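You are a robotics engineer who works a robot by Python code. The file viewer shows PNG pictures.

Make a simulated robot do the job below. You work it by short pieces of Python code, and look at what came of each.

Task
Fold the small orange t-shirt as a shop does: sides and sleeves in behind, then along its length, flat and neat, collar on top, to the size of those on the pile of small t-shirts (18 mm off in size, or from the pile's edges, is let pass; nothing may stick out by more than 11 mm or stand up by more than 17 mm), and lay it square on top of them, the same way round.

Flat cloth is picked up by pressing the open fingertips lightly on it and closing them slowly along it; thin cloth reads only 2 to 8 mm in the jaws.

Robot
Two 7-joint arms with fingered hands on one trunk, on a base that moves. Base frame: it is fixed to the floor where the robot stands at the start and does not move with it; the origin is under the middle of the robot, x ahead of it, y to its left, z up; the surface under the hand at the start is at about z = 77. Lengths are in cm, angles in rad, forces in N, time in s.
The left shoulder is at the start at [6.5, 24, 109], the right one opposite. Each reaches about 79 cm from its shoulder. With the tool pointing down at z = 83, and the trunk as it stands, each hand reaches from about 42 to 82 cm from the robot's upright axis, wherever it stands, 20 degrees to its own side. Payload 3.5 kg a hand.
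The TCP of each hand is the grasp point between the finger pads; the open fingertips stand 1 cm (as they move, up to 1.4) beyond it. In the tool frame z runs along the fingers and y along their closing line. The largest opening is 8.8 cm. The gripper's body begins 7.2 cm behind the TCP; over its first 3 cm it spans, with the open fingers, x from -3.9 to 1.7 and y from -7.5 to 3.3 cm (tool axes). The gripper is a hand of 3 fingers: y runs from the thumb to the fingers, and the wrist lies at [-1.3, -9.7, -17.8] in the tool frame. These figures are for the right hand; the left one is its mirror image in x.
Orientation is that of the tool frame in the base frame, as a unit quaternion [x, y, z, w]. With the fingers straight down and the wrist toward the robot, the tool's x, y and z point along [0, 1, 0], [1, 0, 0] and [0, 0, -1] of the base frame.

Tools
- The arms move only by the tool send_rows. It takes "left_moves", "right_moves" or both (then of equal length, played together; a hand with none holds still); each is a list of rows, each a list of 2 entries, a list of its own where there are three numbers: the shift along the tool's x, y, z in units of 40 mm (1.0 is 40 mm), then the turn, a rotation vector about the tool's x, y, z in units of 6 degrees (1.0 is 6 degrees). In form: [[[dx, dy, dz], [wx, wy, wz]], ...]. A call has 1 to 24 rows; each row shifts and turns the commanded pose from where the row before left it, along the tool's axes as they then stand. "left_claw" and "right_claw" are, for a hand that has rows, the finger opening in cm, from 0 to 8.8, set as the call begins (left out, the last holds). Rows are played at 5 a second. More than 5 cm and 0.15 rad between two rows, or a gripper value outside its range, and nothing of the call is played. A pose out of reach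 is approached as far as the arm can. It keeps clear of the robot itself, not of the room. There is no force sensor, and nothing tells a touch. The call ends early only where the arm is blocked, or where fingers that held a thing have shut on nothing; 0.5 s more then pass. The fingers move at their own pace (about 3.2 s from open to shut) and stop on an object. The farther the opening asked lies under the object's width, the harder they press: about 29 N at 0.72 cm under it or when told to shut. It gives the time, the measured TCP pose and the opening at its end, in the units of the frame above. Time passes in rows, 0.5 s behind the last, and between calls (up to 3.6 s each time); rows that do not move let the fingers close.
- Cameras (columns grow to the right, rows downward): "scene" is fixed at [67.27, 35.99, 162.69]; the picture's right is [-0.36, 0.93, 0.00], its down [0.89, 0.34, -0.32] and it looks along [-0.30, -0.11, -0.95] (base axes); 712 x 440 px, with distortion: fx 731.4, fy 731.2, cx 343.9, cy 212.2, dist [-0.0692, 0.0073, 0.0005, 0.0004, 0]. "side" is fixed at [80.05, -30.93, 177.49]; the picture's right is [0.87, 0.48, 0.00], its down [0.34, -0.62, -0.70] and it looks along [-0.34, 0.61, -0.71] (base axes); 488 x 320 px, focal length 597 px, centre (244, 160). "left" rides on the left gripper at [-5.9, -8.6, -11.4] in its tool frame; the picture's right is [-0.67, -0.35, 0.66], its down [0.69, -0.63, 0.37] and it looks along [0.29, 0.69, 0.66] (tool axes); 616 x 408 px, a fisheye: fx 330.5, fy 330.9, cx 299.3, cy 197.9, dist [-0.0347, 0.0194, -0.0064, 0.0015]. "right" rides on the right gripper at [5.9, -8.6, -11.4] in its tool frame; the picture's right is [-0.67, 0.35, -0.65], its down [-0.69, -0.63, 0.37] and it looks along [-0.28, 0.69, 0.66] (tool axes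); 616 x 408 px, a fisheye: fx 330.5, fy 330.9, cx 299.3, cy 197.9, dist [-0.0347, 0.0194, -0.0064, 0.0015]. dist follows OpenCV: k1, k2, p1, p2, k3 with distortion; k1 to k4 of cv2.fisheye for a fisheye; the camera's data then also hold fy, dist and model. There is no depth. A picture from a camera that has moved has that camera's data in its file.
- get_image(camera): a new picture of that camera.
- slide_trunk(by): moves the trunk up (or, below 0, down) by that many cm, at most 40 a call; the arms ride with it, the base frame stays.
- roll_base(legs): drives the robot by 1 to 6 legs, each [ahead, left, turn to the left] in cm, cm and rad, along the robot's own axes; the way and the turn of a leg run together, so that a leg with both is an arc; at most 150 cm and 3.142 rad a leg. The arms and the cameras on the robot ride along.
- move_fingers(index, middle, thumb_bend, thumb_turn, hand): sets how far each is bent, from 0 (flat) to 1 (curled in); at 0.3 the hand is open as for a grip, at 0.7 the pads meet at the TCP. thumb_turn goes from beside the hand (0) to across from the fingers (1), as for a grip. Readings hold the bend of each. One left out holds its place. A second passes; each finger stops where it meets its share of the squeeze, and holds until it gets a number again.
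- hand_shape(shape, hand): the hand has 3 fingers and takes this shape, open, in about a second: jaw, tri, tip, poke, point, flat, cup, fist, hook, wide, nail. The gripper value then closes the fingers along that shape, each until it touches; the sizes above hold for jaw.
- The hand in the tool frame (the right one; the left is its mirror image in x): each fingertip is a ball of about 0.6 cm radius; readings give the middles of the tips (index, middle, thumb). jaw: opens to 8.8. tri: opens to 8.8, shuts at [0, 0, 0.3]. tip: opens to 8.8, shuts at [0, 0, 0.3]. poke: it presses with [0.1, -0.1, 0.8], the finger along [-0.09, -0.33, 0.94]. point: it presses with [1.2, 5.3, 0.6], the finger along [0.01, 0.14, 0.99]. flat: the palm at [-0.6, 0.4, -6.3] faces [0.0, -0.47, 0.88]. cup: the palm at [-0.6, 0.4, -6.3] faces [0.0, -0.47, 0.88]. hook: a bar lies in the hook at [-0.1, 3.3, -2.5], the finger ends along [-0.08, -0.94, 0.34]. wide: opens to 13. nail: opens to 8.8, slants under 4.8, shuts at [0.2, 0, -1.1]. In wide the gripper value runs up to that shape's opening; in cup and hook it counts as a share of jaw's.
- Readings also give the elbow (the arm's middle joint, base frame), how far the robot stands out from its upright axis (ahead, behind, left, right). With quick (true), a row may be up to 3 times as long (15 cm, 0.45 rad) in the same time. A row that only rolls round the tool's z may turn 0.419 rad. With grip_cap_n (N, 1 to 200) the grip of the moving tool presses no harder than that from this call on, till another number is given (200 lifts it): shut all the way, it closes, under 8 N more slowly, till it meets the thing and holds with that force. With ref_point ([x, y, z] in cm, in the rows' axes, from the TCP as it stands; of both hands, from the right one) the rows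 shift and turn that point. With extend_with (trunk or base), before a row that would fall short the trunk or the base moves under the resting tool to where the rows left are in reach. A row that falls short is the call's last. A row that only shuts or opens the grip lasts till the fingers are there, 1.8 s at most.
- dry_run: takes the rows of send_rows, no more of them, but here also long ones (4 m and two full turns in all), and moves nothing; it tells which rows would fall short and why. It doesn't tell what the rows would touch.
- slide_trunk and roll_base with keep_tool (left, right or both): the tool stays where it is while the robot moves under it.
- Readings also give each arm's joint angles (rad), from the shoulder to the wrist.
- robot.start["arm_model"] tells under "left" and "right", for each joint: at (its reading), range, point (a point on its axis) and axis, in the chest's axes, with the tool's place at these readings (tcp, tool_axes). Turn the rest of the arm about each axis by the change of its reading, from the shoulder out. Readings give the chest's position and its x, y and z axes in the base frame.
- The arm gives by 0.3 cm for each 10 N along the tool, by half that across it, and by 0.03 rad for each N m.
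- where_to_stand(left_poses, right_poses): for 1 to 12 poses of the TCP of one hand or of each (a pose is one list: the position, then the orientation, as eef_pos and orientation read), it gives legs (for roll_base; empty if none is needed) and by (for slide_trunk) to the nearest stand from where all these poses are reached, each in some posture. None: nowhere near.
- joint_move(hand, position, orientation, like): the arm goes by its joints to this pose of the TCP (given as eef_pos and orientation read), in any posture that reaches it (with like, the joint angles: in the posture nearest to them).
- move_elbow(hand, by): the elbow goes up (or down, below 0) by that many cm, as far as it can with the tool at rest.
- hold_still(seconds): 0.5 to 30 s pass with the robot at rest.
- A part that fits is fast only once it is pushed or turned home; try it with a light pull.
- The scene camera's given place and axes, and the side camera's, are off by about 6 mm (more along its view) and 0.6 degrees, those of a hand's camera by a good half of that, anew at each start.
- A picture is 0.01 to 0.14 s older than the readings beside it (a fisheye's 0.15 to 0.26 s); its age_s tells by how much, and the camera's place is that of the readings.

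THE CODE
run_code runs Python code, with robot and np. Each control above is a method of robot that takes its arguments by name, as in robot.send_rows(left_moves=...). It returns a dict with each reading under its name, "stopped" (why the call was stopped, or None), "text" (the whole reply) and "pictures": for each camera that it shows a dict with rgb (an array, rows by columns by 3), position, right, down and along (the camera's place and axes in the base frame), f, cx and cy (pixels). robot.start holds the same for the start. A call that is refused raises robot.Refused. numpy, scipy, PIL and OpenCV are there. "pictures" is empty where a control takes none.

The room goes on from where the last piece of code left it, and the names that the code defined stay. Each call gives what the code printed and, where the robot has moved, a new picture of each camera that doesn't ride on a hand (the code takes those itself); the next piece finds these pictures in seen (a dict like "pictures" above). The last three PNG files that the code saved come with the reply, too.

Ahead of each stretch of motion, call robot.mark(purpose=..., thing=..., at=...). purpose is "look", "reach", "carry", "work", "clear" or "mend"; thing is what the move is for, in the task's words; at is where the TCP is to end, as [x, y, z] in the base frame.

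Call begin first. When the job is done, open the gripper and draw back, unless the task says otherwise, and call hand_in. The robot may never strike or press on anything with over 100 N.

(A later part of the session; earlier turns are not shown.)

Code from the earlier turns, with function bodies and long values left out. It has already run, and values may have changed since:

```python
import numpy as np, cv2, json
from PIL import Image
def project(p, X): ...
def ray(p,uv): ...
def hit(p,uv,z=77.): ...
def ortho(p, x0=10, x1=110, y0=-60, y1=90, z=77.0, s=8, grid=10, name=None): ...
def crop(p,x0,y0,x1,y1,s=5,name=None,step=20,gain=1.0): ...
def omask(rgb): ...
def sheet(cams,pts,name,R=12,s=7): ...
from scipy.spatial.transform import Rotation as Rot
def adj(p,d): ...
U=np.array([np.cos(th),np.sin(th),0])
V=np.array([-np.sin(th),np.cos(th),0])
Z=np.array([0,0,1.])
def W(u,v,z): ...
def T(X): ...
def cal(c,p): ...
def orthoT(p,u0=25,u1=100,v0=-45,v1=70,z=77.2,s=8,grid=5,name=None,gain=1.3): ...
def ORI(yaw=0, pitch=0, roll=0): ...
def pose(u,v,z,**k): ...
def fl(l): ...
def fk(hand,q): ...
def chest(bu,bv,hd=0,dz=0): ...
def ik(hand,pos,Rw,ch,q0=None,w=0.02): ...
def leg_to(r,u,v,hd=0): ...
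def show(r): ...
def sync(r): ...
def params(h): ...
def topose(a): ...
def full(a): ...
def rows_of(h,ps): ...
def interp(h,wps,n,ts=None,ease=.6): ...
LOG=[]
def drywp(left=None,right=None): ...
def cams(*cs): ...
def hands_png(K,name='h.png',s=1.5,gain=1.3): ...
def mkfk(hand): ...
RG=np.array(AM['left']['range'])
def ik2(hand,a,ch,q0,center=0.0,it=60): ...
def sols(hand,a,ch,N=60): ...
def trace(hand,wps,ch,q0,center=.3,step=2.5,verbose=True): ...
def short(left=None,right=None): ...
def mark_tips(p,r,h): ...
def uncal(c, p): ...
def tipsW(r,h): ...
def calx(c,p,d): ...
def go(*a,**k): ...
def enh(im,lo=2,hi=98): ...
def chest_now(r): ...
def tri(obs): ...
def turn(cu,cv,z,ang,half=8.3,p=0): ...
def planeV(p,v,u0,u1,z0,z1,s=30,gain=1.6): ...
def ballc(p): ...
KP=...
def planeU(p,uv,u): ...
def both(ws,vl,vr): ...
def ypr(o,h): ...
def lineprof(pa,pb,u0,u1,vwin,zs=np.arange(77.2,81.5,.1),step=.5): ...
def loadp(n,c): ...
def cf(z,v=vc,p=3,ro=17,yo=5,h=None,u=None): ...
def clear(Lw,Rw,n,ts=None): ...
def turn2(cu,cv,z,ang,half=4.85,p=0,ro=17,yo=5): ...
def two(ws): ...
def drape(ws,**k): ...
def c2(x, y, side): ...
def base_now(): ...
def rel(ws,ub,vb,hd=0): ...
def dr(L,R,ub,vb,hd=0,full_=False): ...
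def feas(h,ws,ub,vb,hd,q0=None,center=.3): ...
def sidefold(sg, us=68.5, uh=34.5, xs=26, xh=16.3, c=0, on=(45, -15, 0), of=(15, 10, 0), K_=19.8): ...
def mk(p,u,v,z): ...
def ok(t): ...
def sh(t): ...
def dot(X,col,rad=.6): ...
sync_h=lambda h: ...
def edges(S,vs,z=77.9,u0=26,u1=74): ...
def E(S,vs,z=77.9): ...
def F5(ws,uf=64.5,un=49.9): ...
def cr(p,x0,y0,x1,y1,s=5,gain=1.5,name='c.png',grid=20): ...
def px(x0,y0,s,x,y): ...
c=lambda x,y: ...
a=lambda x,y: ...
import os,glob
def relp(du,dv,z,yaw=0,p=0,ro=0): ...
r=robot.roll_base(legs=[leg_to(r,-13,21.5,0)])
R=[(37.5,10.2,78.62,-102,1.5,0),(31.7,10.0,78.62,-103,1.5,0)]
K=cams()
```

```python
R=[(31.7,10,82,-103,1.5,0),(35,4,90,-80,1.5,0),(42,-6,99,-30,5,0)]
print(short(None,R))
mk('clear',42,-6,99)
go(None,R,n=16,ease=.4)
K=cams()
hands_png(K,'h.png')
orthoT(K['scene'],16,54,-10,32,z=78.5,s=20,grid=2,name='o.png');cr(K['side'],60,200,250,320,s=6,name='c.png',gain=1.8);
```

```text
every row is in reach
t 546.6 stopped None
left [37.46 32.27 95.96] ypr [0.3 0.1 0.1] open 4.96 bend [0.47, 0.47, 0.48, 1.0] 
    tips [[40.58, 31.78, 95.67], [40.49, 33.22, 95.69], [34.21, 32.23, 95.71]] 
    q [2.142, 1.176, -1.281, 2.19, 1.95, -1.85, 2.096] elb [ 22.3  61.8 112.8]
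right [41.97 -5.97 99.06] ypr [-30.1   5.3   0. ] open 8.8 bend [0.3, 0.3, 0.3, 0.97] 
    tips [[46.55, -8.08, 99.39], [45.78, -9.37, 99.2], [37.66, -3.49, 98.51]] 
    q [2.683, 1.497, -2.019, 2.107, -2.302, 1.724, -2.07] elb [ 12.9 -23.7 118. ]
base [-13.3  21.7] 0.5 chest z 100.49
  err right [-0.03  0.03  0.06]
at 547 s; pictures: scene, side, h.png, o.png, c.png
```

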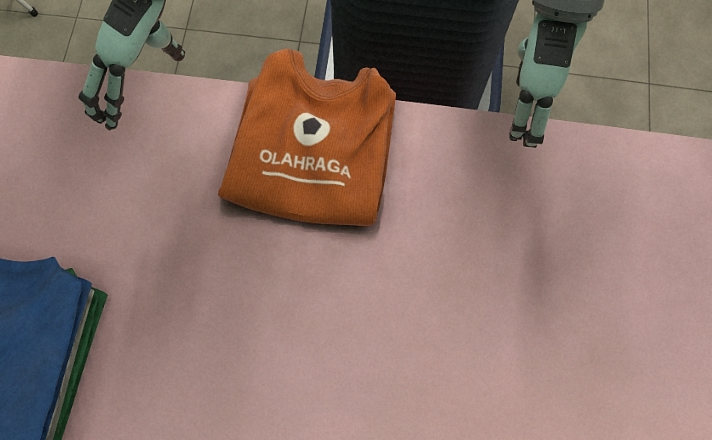

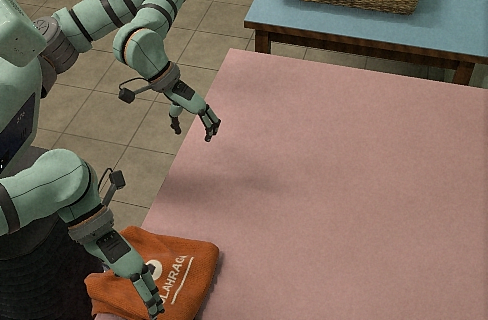

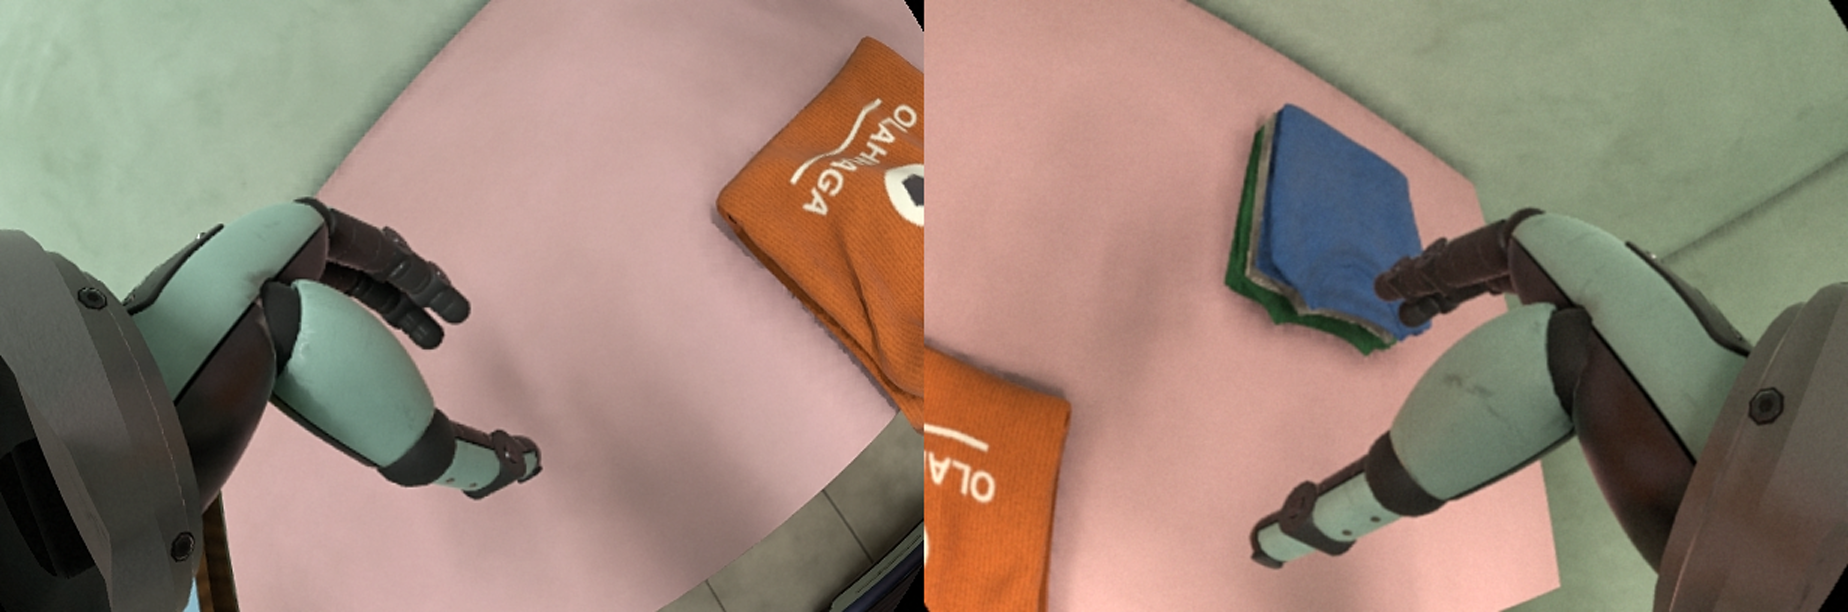

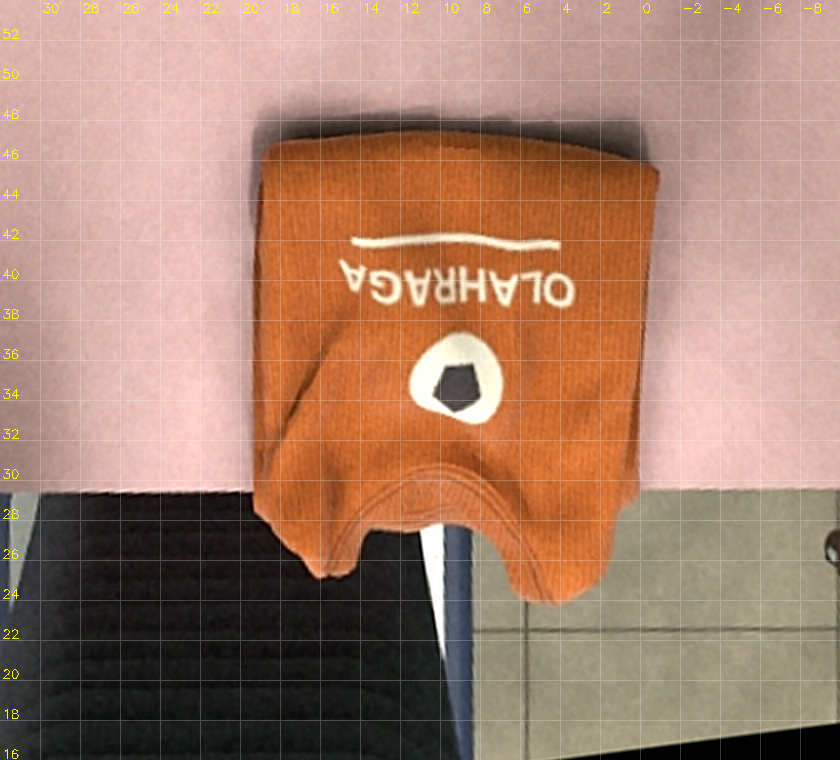

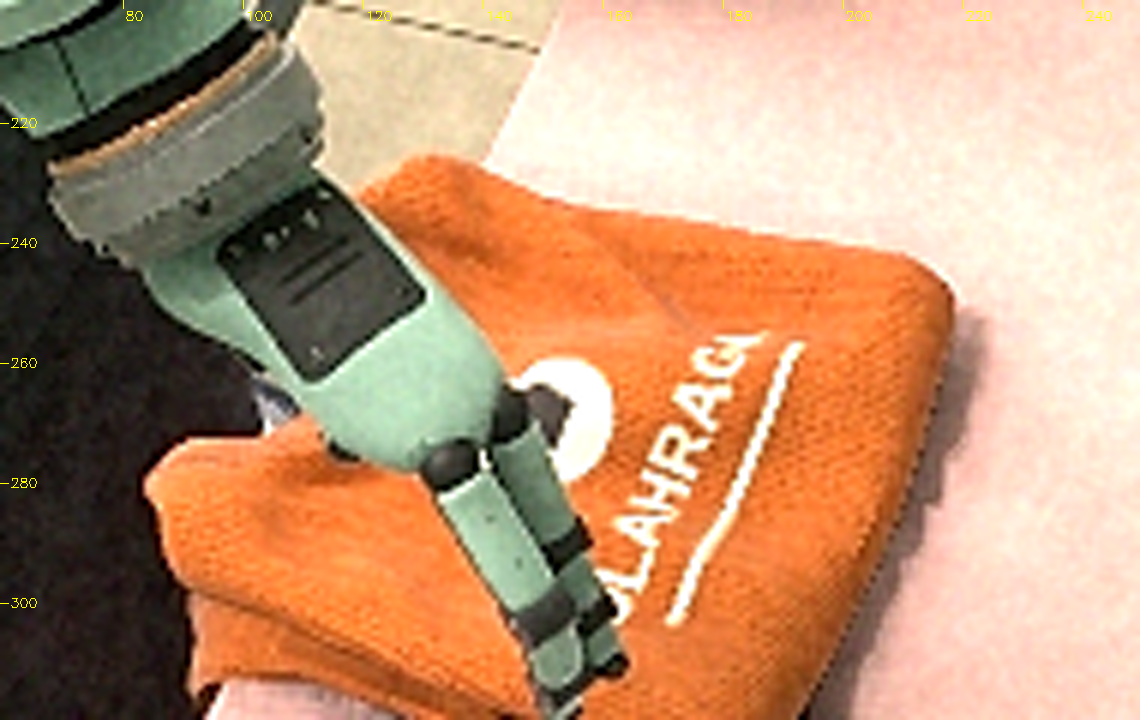

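```python
ch=chest_now(r); qL=r['left_joint angles'];qR=r['right_joint angles']
for ub in (-28,-31,-34):
    vb=9.6
    L=[(28,21,90,0,35,0),(22,19,80,0,60,0),(22,17,75,0,60,0),(28,17,75,0,60,0),(27.5,17,77.7,0,60,0)]
    print(ub,dr(L,None,ub,vb))
    q=trace('left',[tuple(params('left'))]+rel(L,ub,vb,0),ch,qL,center=0)
print(np.round(RG,2).tolist())
print([ (j['range']) for j in robot.start['arm_model']['right']['joints']] if 'joints' in robot.start['arm_model']['right'] else robot.start['arm_model']['right'].keys())
```

```text
-28 every row is in reach
   [3.75062135e+01 3.22555724e+01 9.59100000e+01 3.07801915e-01
 1.94793966e-02 1.60877117e-01] [ 2.13  1.18 -1.28  2.19  1.94 -1.84  2.08] err 0.01 elb [ 23.  62. 113.] mg 0.33 4
   [42.59734668 33.61741855 90.          0.53746598 35.          0.        ] [ 1.82  1.14 -1.45  2.42  0.95 -1.96  2.43] err 0.0 elb [ 24.  63. 105.] mg 0.1 4
   [36.61637149 31.56122406 80.          0.53746598 60.          0.        ] [ 1.37  0.81 -1.74  2.33  0.32 -2.62  2.87] err 0.0 elb [25. 59. 89.] mg 0.14 7
   [36.63513232 29.56131206 75.          0.53746598 60.          0.        ] [ 1.31  0.69 -1.79  2.16  0.27 -2.61  2.92] err 0.0 elb [24. 56. 86.] mg 0.08 7
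   [42.63486833 29.61759454 75.          0.53746598 60.          0.        ] [ 1.47  0.7  -1.85  2.01  0.3  -2.4   2.94] err 0.0 elb [27. 55. 90.] mg 0.06 7
   [42.13489033 29.61290433 77.7         0.53746598 60.          0.        ] [ 1.5   0.74 -1.81  2.1   0.34 -2.43  2.91] err 0.0 elb [27. 56. 91.] mg 0.1 7
-31 every row is in reach
   [3.75062135e+01 3.22555724e+01 9.59100000e+01 3.07801915e-01
 1.94793966e-02 1.60877117e-01] [ 2.13  1.18 -1.28  2.19  1.94 -1.84  2.08] err 0.01 elb [ 23.  62. 113.] mg 0.33 4
   [45.59721469 33.64555979 90.          0.53746598 35.          0.        ] [ 1.78  1.13 -1.41  2.31  0.89 -1.83  2.32] err 0.0 elb [ 24.  63. 104.] mg 0.2 4
   [39.6162395  31.5893653  80.          0.53746598 60.          0.        ] [ 1.38  0.84 -1.68  2.26  0.21 -2.4   2.73] err 0.0 elb [25. 59. 90.] mg 0.25 4
   [39.63500033 29.5894533  75.          0.53746598 60.          0.        ] [ 1.31  0.72 -1.73  2.09  0.14 -2.39  2.79] err 0.0 elb [24. 57. 87.] mg 0.21 7
   [45.63473634 29.64573578 75.          0.53746598 60.          0.        ] [ 1.45  0.72 -1.77  1.93  0.16 -2.19  2.8 ] err 0.0 elb [26. 56. 90.] mg 0.2 7
   [45.13475834 29.64104557 77.7         0.53746598 60.          0.        ] [ 1.48  0.76 -1.74  2.02  0.2  -2.22  2.77] err 0.0 elb [27. 56. 91.] mg 0.24 7
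-34 every row is in reach
   [3.75062135e+01 3.22555724e+01 9.59100000e+01 3.07801915e-01
 1.94793966e-02 1.60877117e-01] [ 2.13  1.18 -1.28  2.19  1.94 -1.84  2.08] err 0.01 elb [ 23.  62. 113.] mg 0.33 4
   [48.5970827  33.67370103 90.          0.53746598 35.          0.        ] [ 1.76  1.11 -1.38  2.2   0.83 -1.72  2.22] err 0.0 elb [ 25.  63. 103.] mg 0.32 4
   [42.61610751 31.61750654 80.          0.53746598 60.          0.        ] [ 1.37  0.86 -1.62  2.18  0.12 -2.22  2.63] err 0.0 elb [25. 60. 90.] mg 0.33 4
   [42.63486833 29.61759454 75.          0.53746598 60.          0.        ] [ 1.31  0.73 -1.67  2.02  0.06 -2.22  2.69] err 0.0 elb [24. 57. 87.] mg 0.31 7
   [48.63460435 29.67387702 75.          0.53746598 60.          0.        ] [ 1.43  0.72 -1.7   1.84  0.07 -2.02  2.71] err 0.0 elb [26. 56. 90.] mg 0.3 7
   [48.13462635 29.66918681 77.7         0.53746598 60.          0.        ] [ 1.46  0.76 -1.67  1.93  0.11 -2.05  2.66] err 0.0 elb [26. 56. 91.] mg 0.34 7
[[-1.15, 2.97], [-0.4, 2.57], [-2.57, 2.57], [0.03, 2.51], [-2.86, 2.86], [-2.86, 2.86], [-3.0, 3.0]]
dict_keys(['at', 'range', 'point', 'axis', 'slides', 'tcp', 'tool_axes'])
at 547 s; pictures: scene, side
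```

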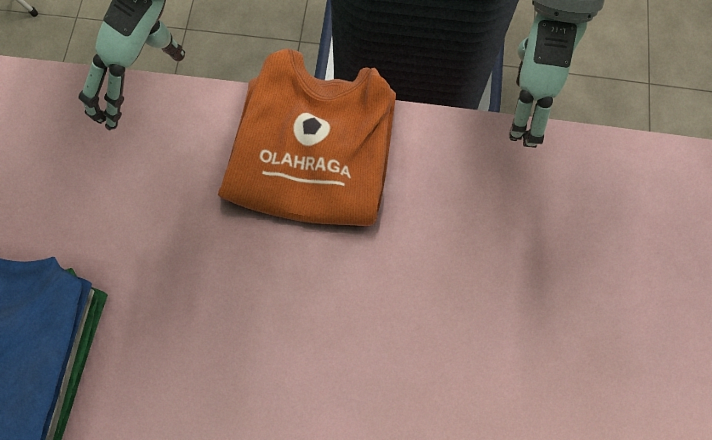

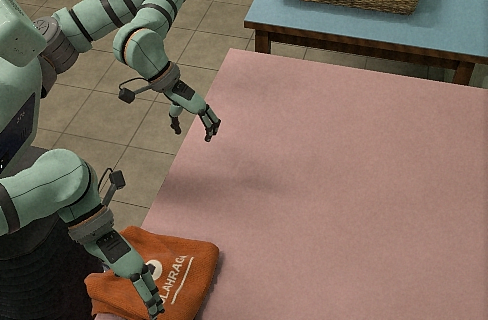

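```python
mk('reach',21,0,82)
r=robot.roll_base(legs=[leg_to(r,-32,9.6,0)]); LOG.append(r); sync(r); show(r)
p,Q=topose(full((24,-10,92,0,30,0)))
try:
    r=robot.joint_move(hand='right',position=[float(x) for x in p],orientation=[float(x) for x in Rot.from_matrix(Q).as_quat()],like=[1.8,1.3,-1.4,2.3,0.9,-1.7,2.2]); LOG.append(r); sync(r); show(r)
except robot.Refused as e: print('REF',e)
```

```text
t 548.7 stopped None
left [18.25 19.7  96.09] ypr [-0.1  0.3  0.1] open 4.96 bend [0.47, 0.47, 0.48, 1.0] 
    tips [[21.37, 19.2, 95.82], [21.3, 20.64, 95.83], [15.01, 19.69, 95.83]] 
    q [2.142, 1.176, -1.281, 2.192, 1.95, -1.852, 2.098] elb [  3.5  49.3 112.8]
right [ 22.5  -18.57  99.13] ypr [-30.5   5.4   0.2] open 8.8 bend [0.3, 0.3, 0.3, 0.97] 
    tips [[27.06, -20.71, 99.46], [26.29, -22.0, 99.28], [18.21, -16.06, 98.57]] 
    q [2.684, 1.499, -2.021, 2.108, -2.302, 1.724, -2.068] elb [ -6.5 -36.  118. ]
base [-32.1   9.6] 0.3 chest z 100.51
t 552.5 stopped None
left [18.42 19.79 95.96] ypr [-0.1  0.1  0.1] open 4.96 bend [0.47, 0.47, 0.48, 1.0] 
    tips [[21.54, 19.28, 95.67], [21.46, 20.72, 95.69], [15.17, 19.77, 95.71]] 
    q [2.142, 1.176, -1.281, 2.192, 1.951, -1.852, 2.098] elb [  3.5  49.4 112.7]
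right [ 24.03 -10.04  92.01] ypr [-0.  30.2 -0.1] open 8.8 bend [0.3, 0.3, 0.3, 0.97] 
    tips [[28.39, -9.54, 94.29], [28.51, -11.07, 94.25], [19.75, -10.05, 89.42]] 
    q [1.761, 1.478, -1.312, 2.454, 0.97, -1.588, 2.108] elb [ -2.1 -38.5 106.8]
base [-32.1   9.6] 0.3 chest z 100.47
at 552 s; pictures: scene, side
```

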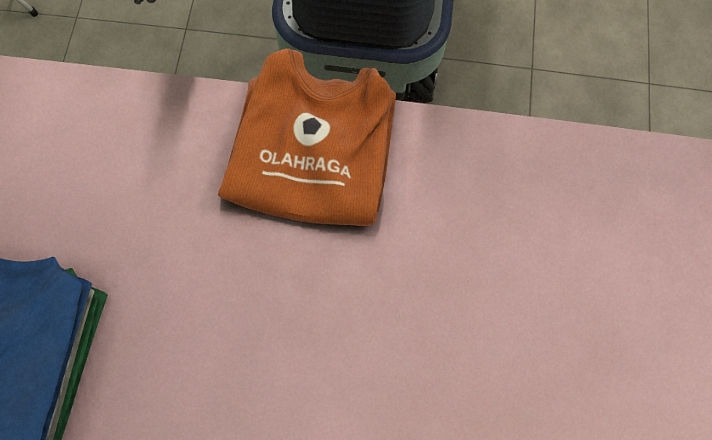

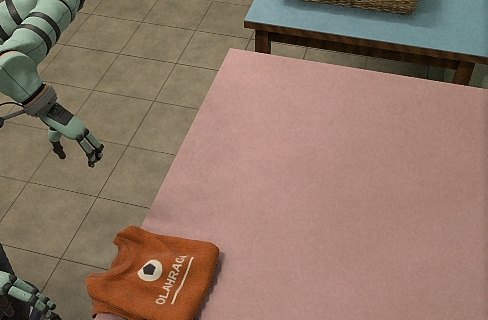

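```python
L=[(22.5,23,88,0,32,0),(21,22,78,0,60,0)]
R=[(23,-6,86,0,42,0),(21,-2.8,78,0,60,0)]
print(short(L,R))
mk('reach',21,22,78)
go(L,R,n=15,left_claw=8.8,right_claw=8.8)
K=cams()
hands_png(K,'h.png',gain=1.5)
```

```text
every row is in reach
t 556.1 stopped None
left [20.98 22.02 78.02] ypr [-0.1 60.   0.1] open 8.56 bend [0.3, 0.3, 0.32, 0.97] 
    tips [[23.58, 21.52, 82.14], [23.73, 22.98, 82.25], [18.52, 22.01, 73.66]] 
    q [1.255, 0.925, -1.632, 2.248, -0.01, -2.217, 2.625] elb [ 2.9 50.1 88.7]
right [20.82 -2.75 78.06] ypr [ 0.  59.8  0.1] open 8.8 bend [0.3, 0.3, 0.3, 0.97] 
    tips [[23.48, -2.24, 82.19], [23.62, -3.77, 82.22], [18.39, -2.76, 73.69]] 
    q [1.255, 0.915, -1.632, 2.253, 0.003, -2.232, 2.627] elb [  3.2 -31.   88.5]
base [-32.1   9.6] 0.3 chest z 100.56
  err left [-0.02  0.02  0.02]
  err right [-0.18  0.05  0.06]
at 556 s; pictures: scene, side, h.png
```

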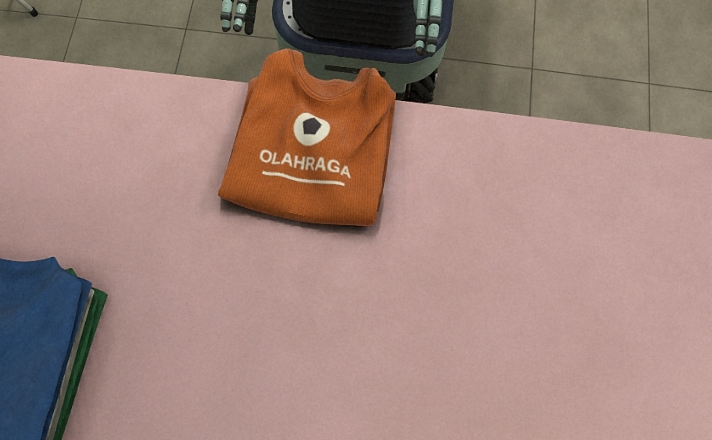

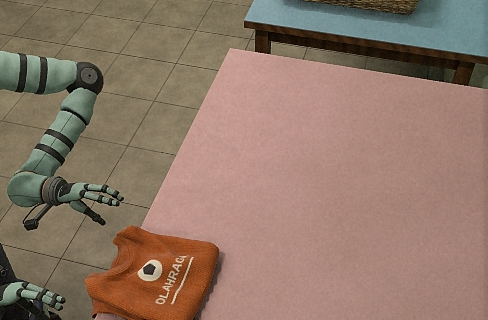

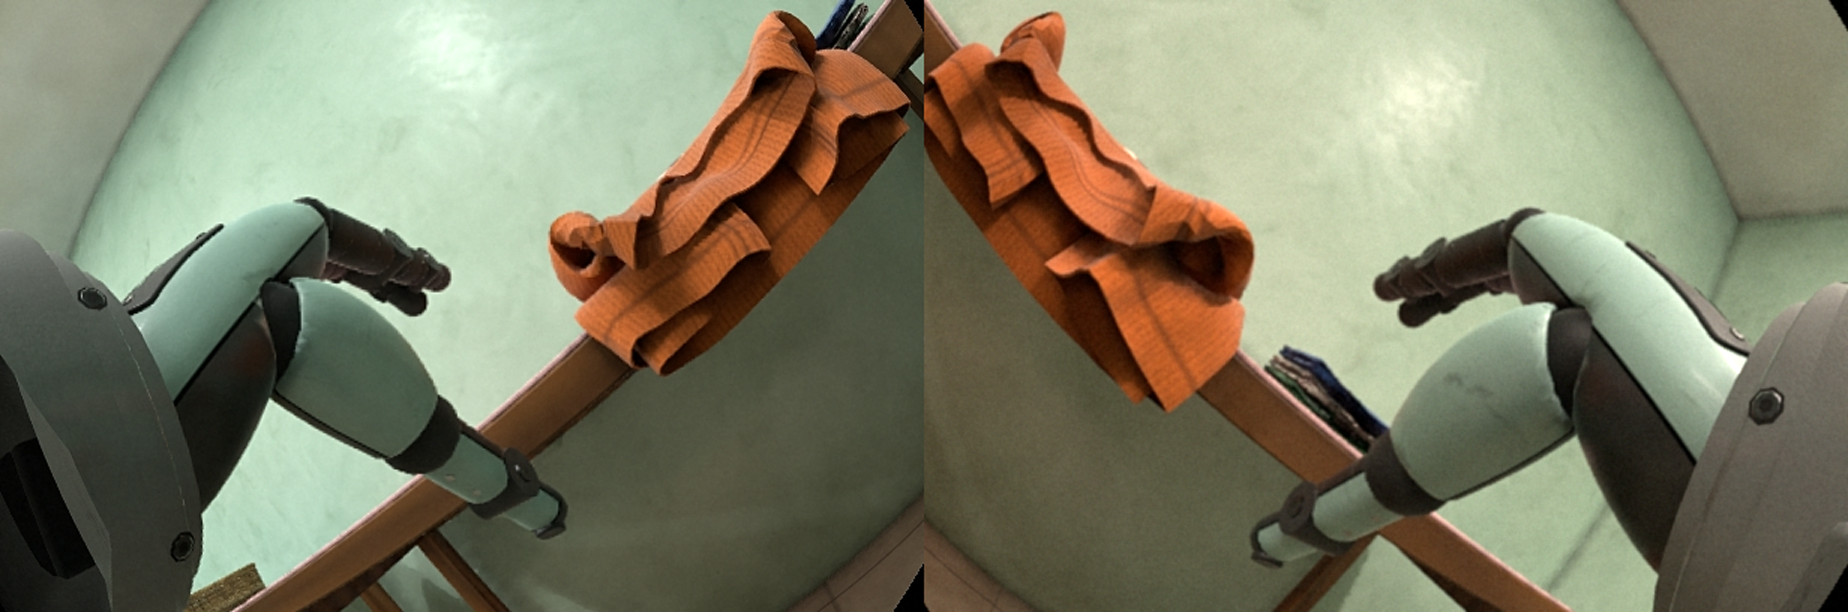

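```python
def front(p,u,v0,v1,z0,z1,s=50,gain=1.6,grid=2):
    zs=z1-(np.arange(int((z1-z0)*s))+.5)/s; vs=v1-(np.arange(int((v1-v0)*s))+.5)/s
    Vv,Zz=np.meshgrid(vs,zs)
    uv=project(p,u*U+Vv[...,None]*V+Zz[...,None]*Z).astype(np.float32)
    im=np.clip(cv2.remap(p['rgb'],uv[...,0],uv[...,1],cv2.INTER_CUBIC)*gain,0,255).astype(np.uint8)
    for y in np.arange(np.ceil(v0/grid)*grid,v1,grid):
        c=int((v1-y)*s); cv2.line(im,(c,0),(c,10),(255,255,0),1); cv2.putText(im,f'{y:g}',(c+2,22),0,.5,(255,255,0),1)
    for z in np.arange(np.ceil(z0/grid)*grid,z1,grid):
        c=int((z1-z)*s); cv2.line(im,(0,c),(10,c),(255,255,0),1); cv2.putText(im,f'{z:g}',(12,c+4),0,.5,(255,255,0),1)
    return im
FP=(26.5,-3,23,70,84,55)
Image.fromarray(np.vstack([front(K[c],*FP) for c in('left','right')])).save('a.png')
KF=K
```

```text
at 556 s; pictures: a.png
```

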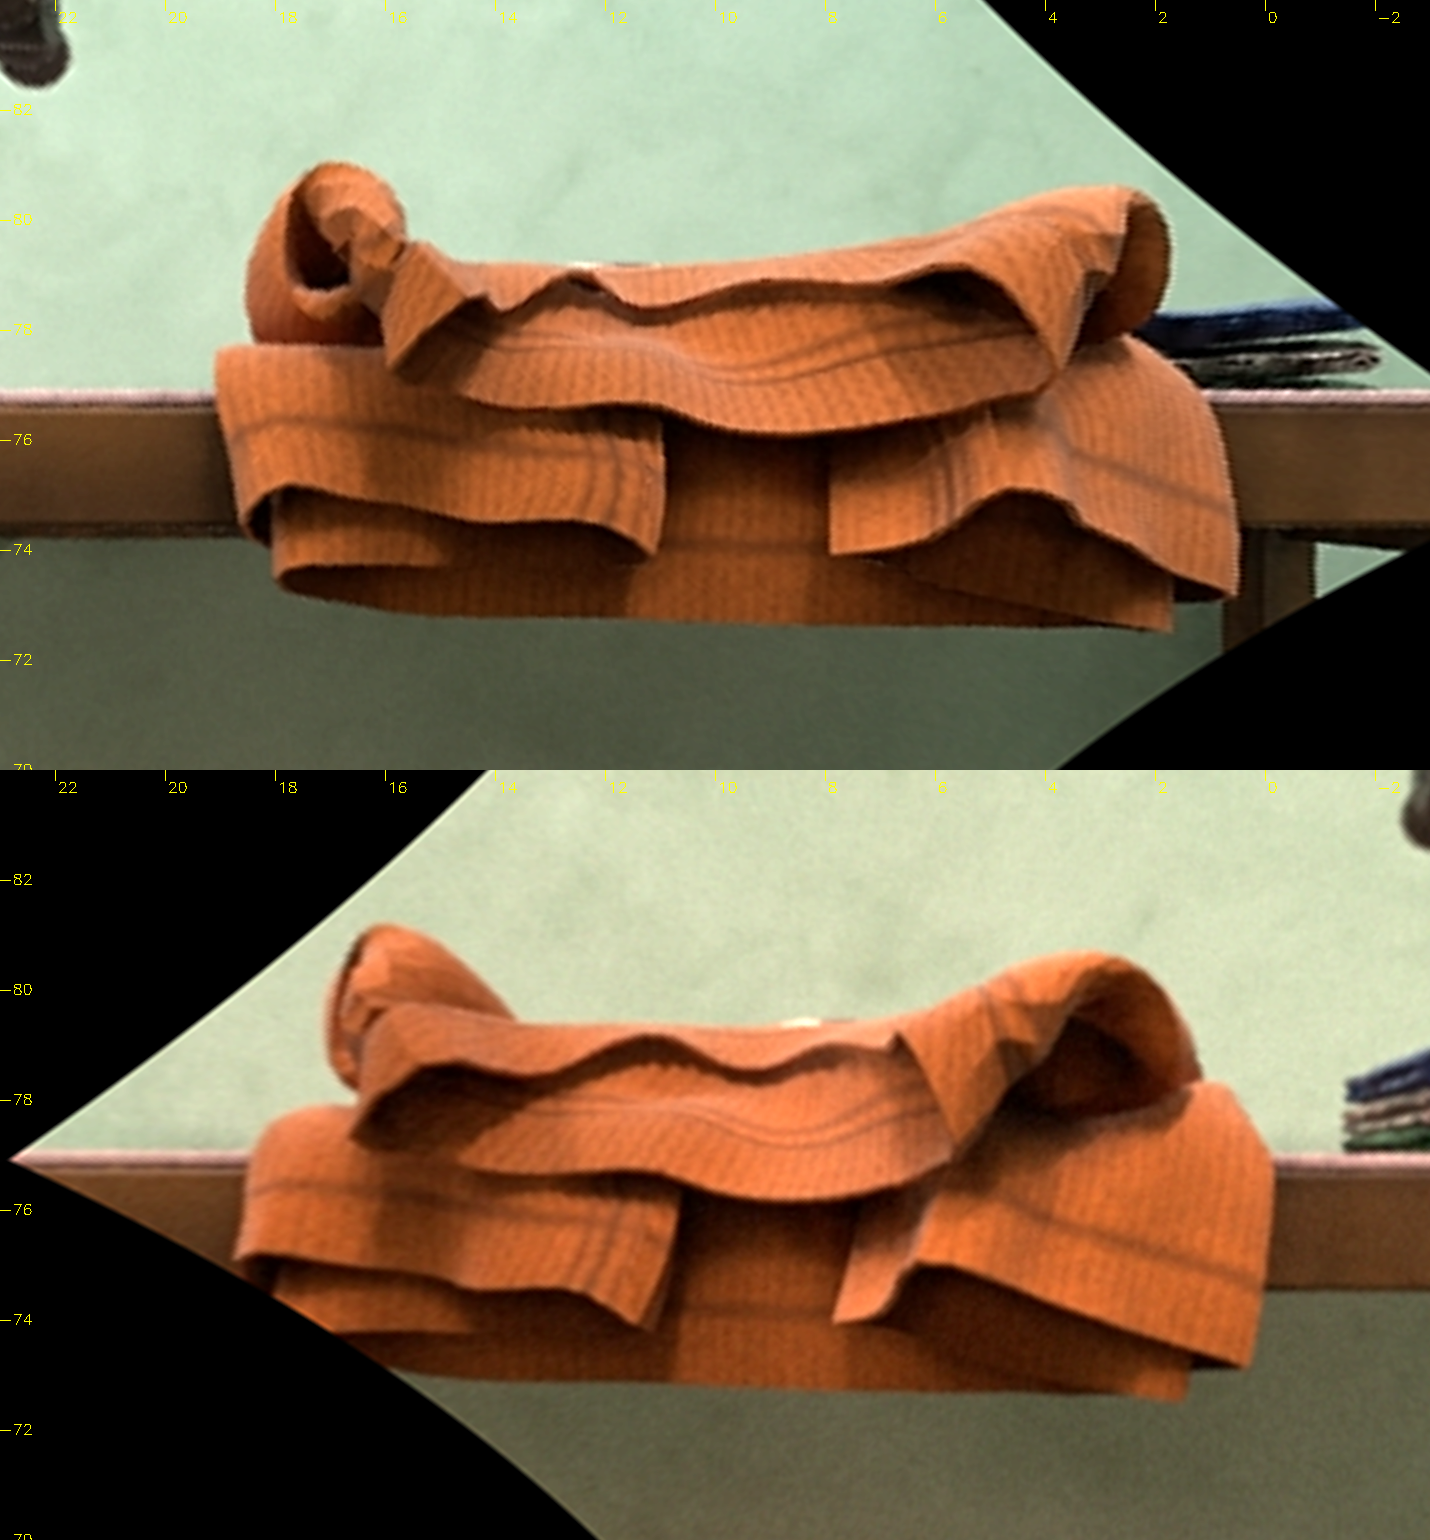

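```python
def fpx(cam,x,y,fp=FP,K_=None):
    K_=K_ or K
    u,v0,v1,z0,z1,s=fp
    return (K_[cam],project(K_[cam],W(u,v1-x/s,z1-y/s)))
def t2(a,b,**k): return tri([fpx('left',*a,**k),fpx('right',b[0],b[1]-770,**k)])
print('hem inner R corner',t2((1172,630),(1185,1400)))
print('hem outer R corner',t2((1238,596),(1250,1366)))
print('hem outer L corner',t2((243,520),(237,1257)))
print('flap L',t2((655,555),(646,1329)),'flap R',t2((830,553),(834,1321)))
print('tip L',t2((390,378),(352,1138)),'tip R',t2((1060,372),(955,1150)))
print('tube L top',t2((335,163),(382,926)),'tube R top',t2((1130,190),(1095,955)))
pf=sorted(glob.glob('pics/*'),key=os.path.getmtime); print(pf[:6],pf[-6:])
```

```text
hem inner R corner (array([26.87,  1.42, 72.48]), [0.1, 0.1])
hem outer R corner (array([26.84,  0.22, 73.11]), [0.1, 0.1])
hem outer L corner (array([26.32, 18.56, 74.86]), [4.9, 4.6])
flap L (array([26.25, 11.15, 73.91]), [0.5, 0.5]) flap R (array([26.61,  7.86, 73.95]), [0.3, 0.2])
tip L (array([25.55, 15.93, 77.18]), [1.8, 1.7]) tip R (array([23.96,  5.3 , 77.06]), [0.4, 0.5])
tube L top (array([27.86, 16.96, 81.43]), [0.8, 0.7]) tube R top (array([25.57,  3.09, 80.39]), [0.9, 0.9])
['pics/893_side.png', 'pics/424_side.png', 'pics/136_right.png', 'pics/932_side.png', 'pics/220_scene.json', 'pics/001_scene.png'] ['pics/453_scene.json', 'pics/443_side.json', 'pics/1003_side.png', 'pics/877_scene.json', 'pics/238_right.png', 'pics/961_scene.json']
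at 556 s; pictures: none, as the robot has not moved
```

```python
import re
lst=sorted([(int(re.match(r'pics/(\d+)_',f).group(1)),f) for f in glob.glob('pics/*.png')])
lf=[f for n,f in lst if f.endswith('_left.png')]; rf=[f for n,f in lst if f.endswith('_right.png')]
print(lf[-24:],rf[-24:])
ims=[]
for f,g in list(zip(lf[-21:-13],rf[-21:-13])):
    im=np.clip(np.hstack([np.array(Image.open(f).convert('RGB')),np.array(Image.open(g).convert('RGB'))])*1.3,0,255).astype(np.uint8).copy()
    cv2.putText(im,f,(10,30),0,1,(255,255,0),2); ims.append(cv2.resize(im,None,fx=.75,fy=.75))
Image.fromarray(np.vstack([np.hstack(ims[i:i+2]) for i in range(0,len(ims),2)])).save('a.png')
```

```text
['pics/927_left.png', 'pics/933_left.png', 'pics/940_left.png', 'pics/946_left.png', 'pics/963_left.png', 'pics/967_left.png', 'pics/973_left.png', 'pics/980_left.png', 'pics/987_left.png', 'pics/993_left.png', 'pics/998_left.png', 'pics/1004_left.png', 'pics/1011_left.png', 'pics/1020_left.png', 'pics/1029_left.png', 'pics/1035_left.png', 'pics/1041_left.png', 'pics/1047_left.png', 'pics/1110_left.png', 'pics/1116_left.png', 'pics/1123_left.png', 'pics/1130_left.png', 'pics/1137_left.png', 'pics/1151_left.png'] ['pics/928_right.png', 'pics/934_right.png', 'pics/941_right.png', 'pics/947_right.png', 'pics/964_right.png', 'pics/968_right.png', 'pics/974_right.png', 'pics/981_right.png', 'pics/988_right.png', 'pics/994_right.png', 'pics/999_right.png', 'pics/1005_right.png', 'pics/1012_right.png', 'pics/1021_right.png', 'pics/1030_right.png', 'pics/1036_right.png', 'pics/1042_right.png', 'pics/1048_right.png', 'pics/1111_right.png', 'pics/1117_right.png', 'pics/1124_right.png', 'pics/1131_right.png', 'pics/1138_right.png', 'pics/1152_right.png']
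at 556 s; pictures: a.png
```

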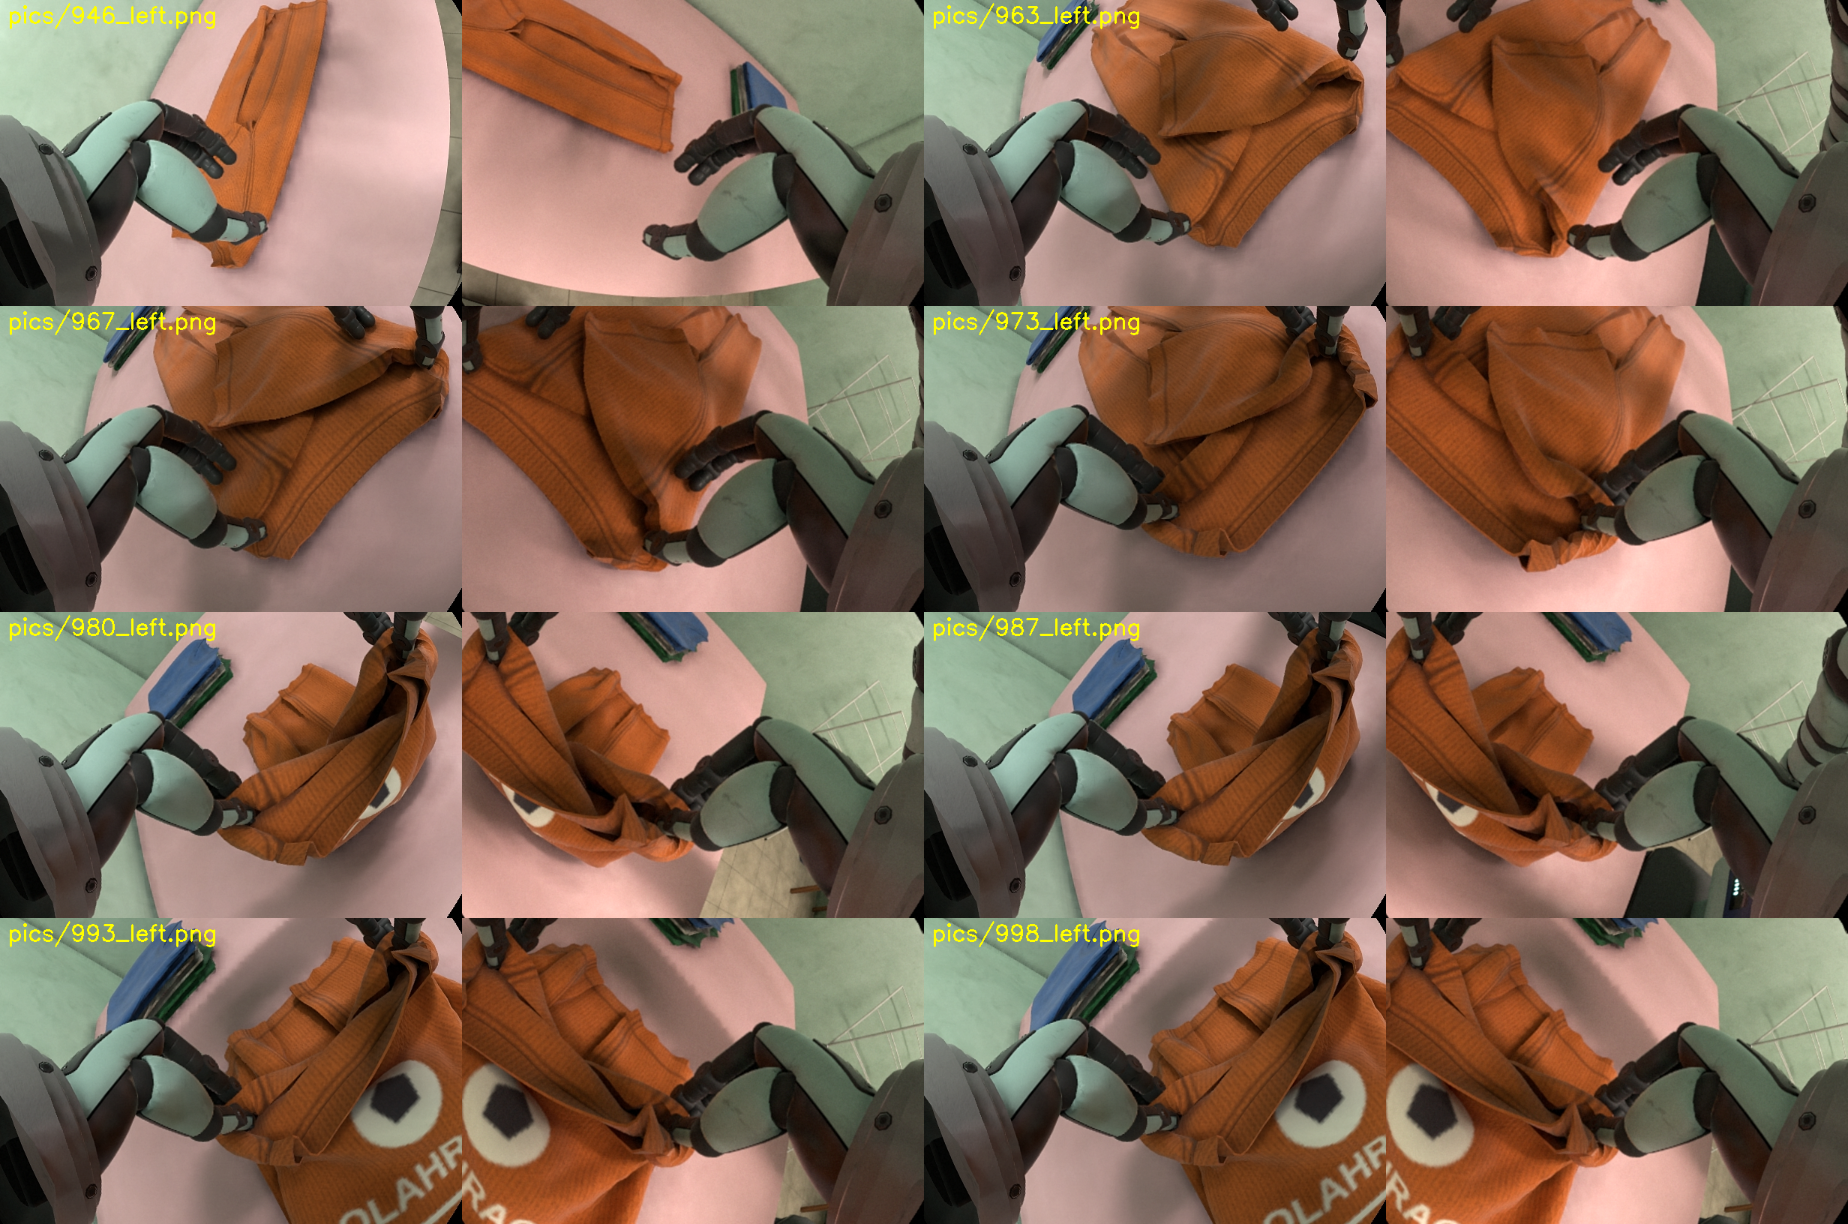

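```python
import json
def old(n,c):
    j=json.load(open(f'pics/{n}_{c}.json')); d={k:(np.array(v) if isinstance(v,list) else v) for k,v in j.items()}
    d['rgb']=np.array(Image.open(f'pics/{n}_{c}.png').convert('RGB')); return d
print(json.load(open('pics/963_left.json')))
oL=old(963,'left');oR=old(964,'right')
cr(oL,200,20,616,340,s=3,name='a.png');cr(oR,0,20,400,350,s=3,name='b.png');
Image.fromarray(cv2.resize(np.clip(np.hstack([KP['left']['rgb'][:260,340:],KP['right']['rgb'][:260,:276]])*1.4,0,255).astype(np.uint8),None,fx=3,fy=3,interpolation=cv2.INTER_CUBIC)).save('c.png')
```

```text
{'position': [44.23, 67.4, 93.46], 'right': [-0.7357, 0.1842, -0.6517], 'down': [0.5203, 0.7698, -0.3697], 'along': [0.4336, -0.6111, -0.6623], 'f': 330.5, 'cx': 299.3, 'cy': 197.9, 'fy': 330.9, 'dist': [-0.0347, 0.0194, -0.0064, 0.0015], 'model': 'fisheye', 'age_s': 0.173}
at 556 s; pictures: a.png, b.png, c.png
```

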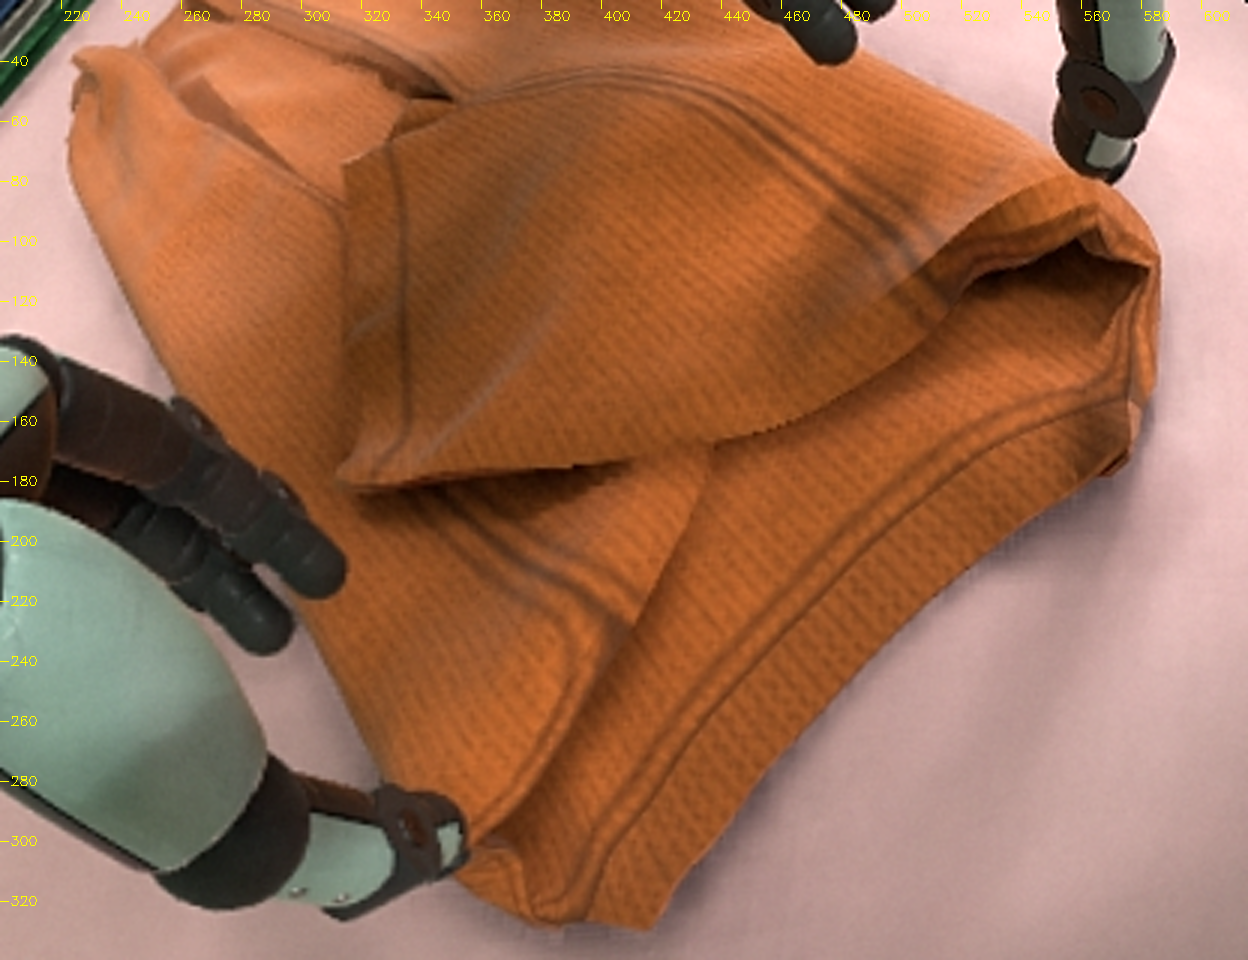

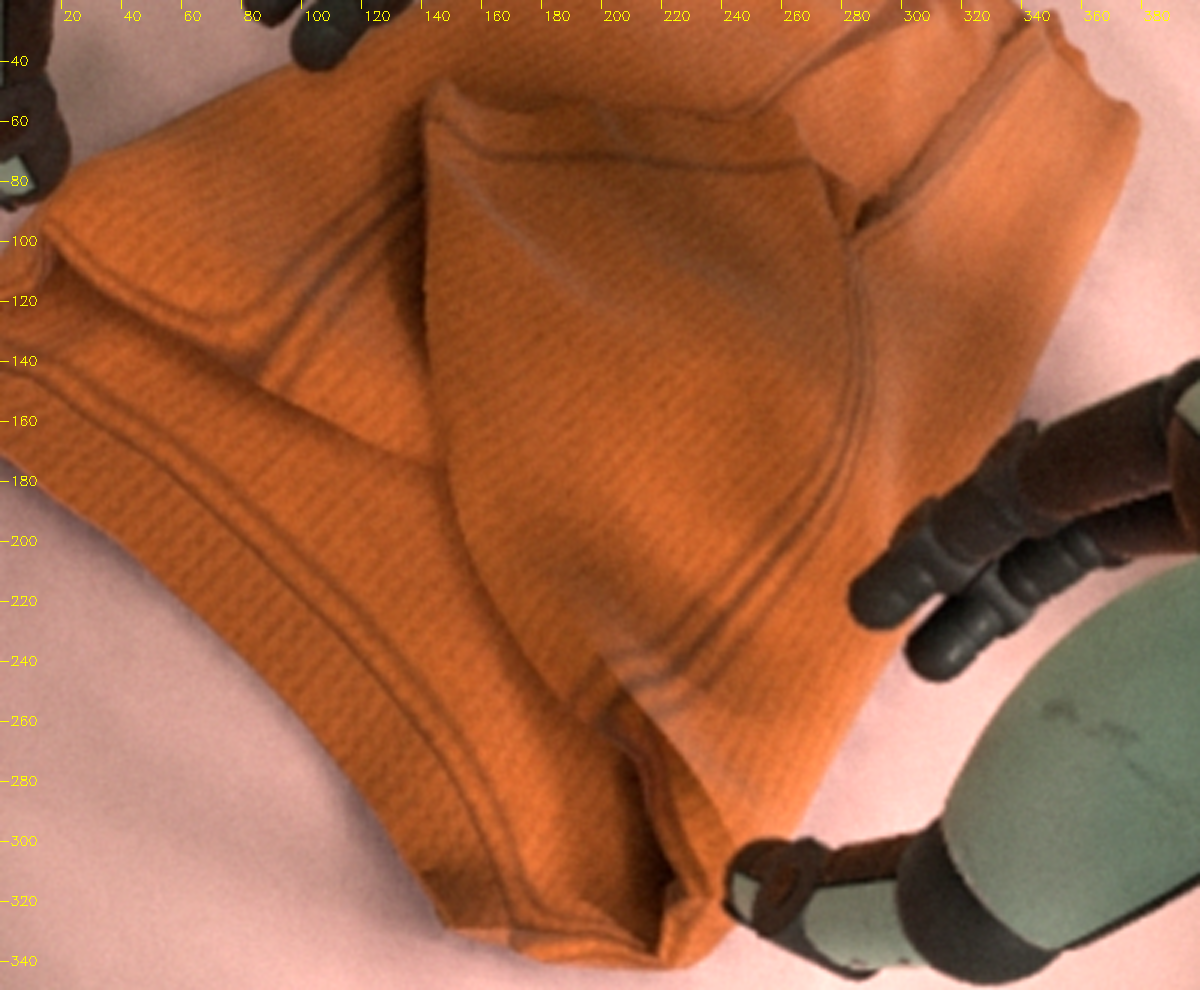

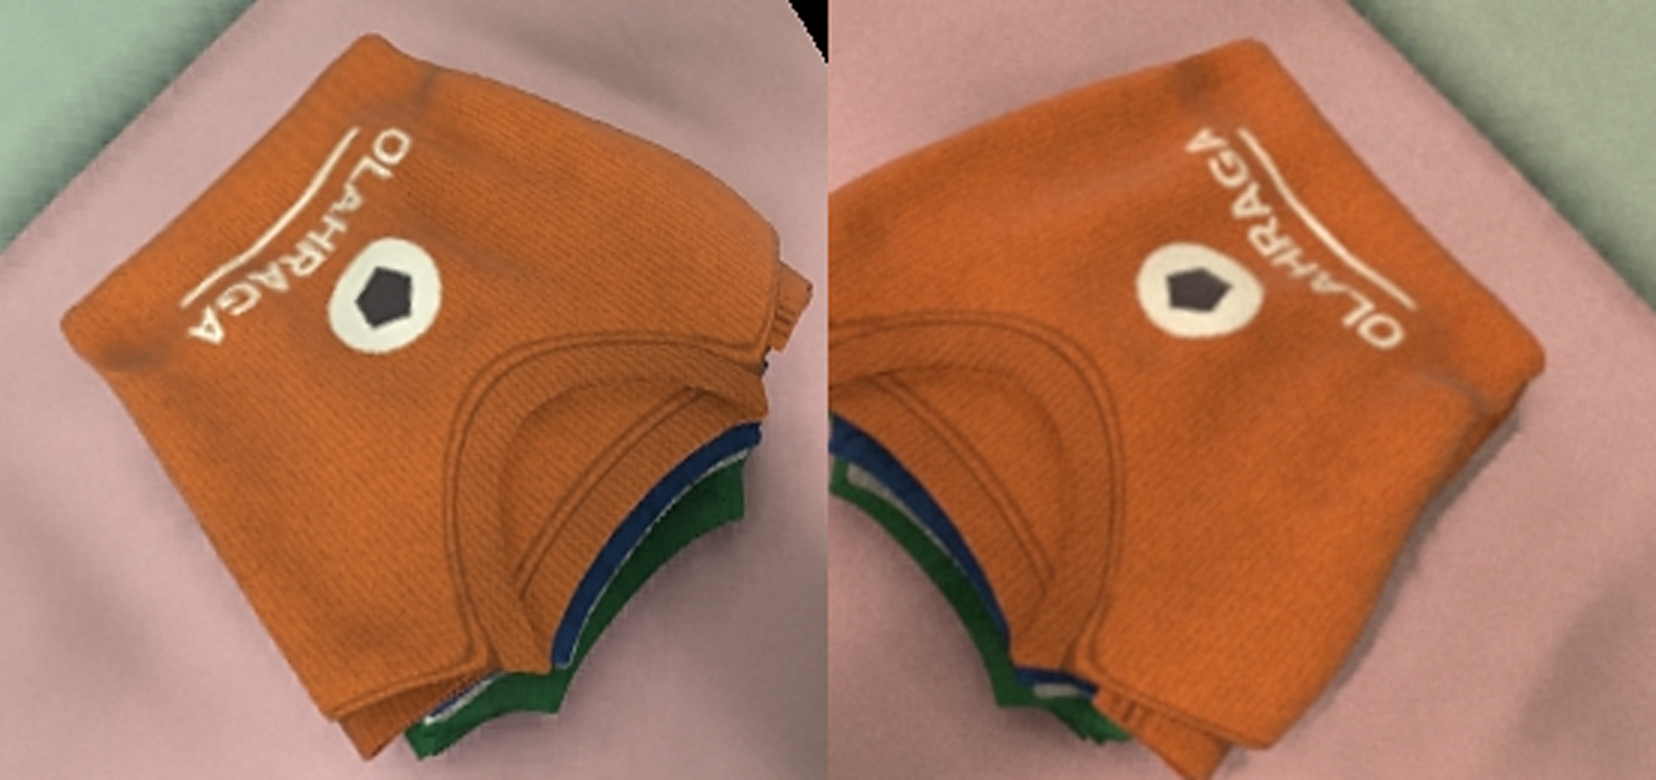

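```python
mk('reach',31,16.95,76)
for h in('left','right'):
    r=robot.hand_shape(shape='wide',hand=h); LOG.append(r)
show(r); print(r['left_fingertips'],r['right_fingertips'])
```

```text
t 557.9 stopped None
left [20.99 22.03 78.03] ypr [-0.1 60.   0.1] open 12.92 bend [0.12, 0.15, 0.0, 1.0] 
    tips [[23.53, 21.44, 84.82], [23.58, 23.11, 84.74], [16.31, 22.0, 72.49]] 
    q [1.255, 0.925, -1.632, 2.248, -0.01, -2.215, 2.625] elb [ 2.9 50.1 88.7]
right [20.83 -2.75 78.07] ypr [ 0.  59.8  0.1] open 11.92 bend [0.12, 0.16, 0.0, 1.0] 
    tips [[23.52, -2.25, 84.46], [23.43, -3.81, 84.48], [16.39, -2.79, 72.63]] 
    q [1.257, 0.915, -1.63, 2.253, 0.005, -2.232, 2.627] elb [  3.2 -31.   88.6]
base [-32.1   9.6] 0.3 chest z 100.56
[[-0.58, 7.15, -1.2], [1.09, 7.11, -1.11], [-0.03, -7.14, -1.28]] [[0.5, 6.87, -0.89], [-1.06, 6.85, -0.98], [-0.04, -6.94, -1.11]]
at 558 s; pictures: scene, side
```

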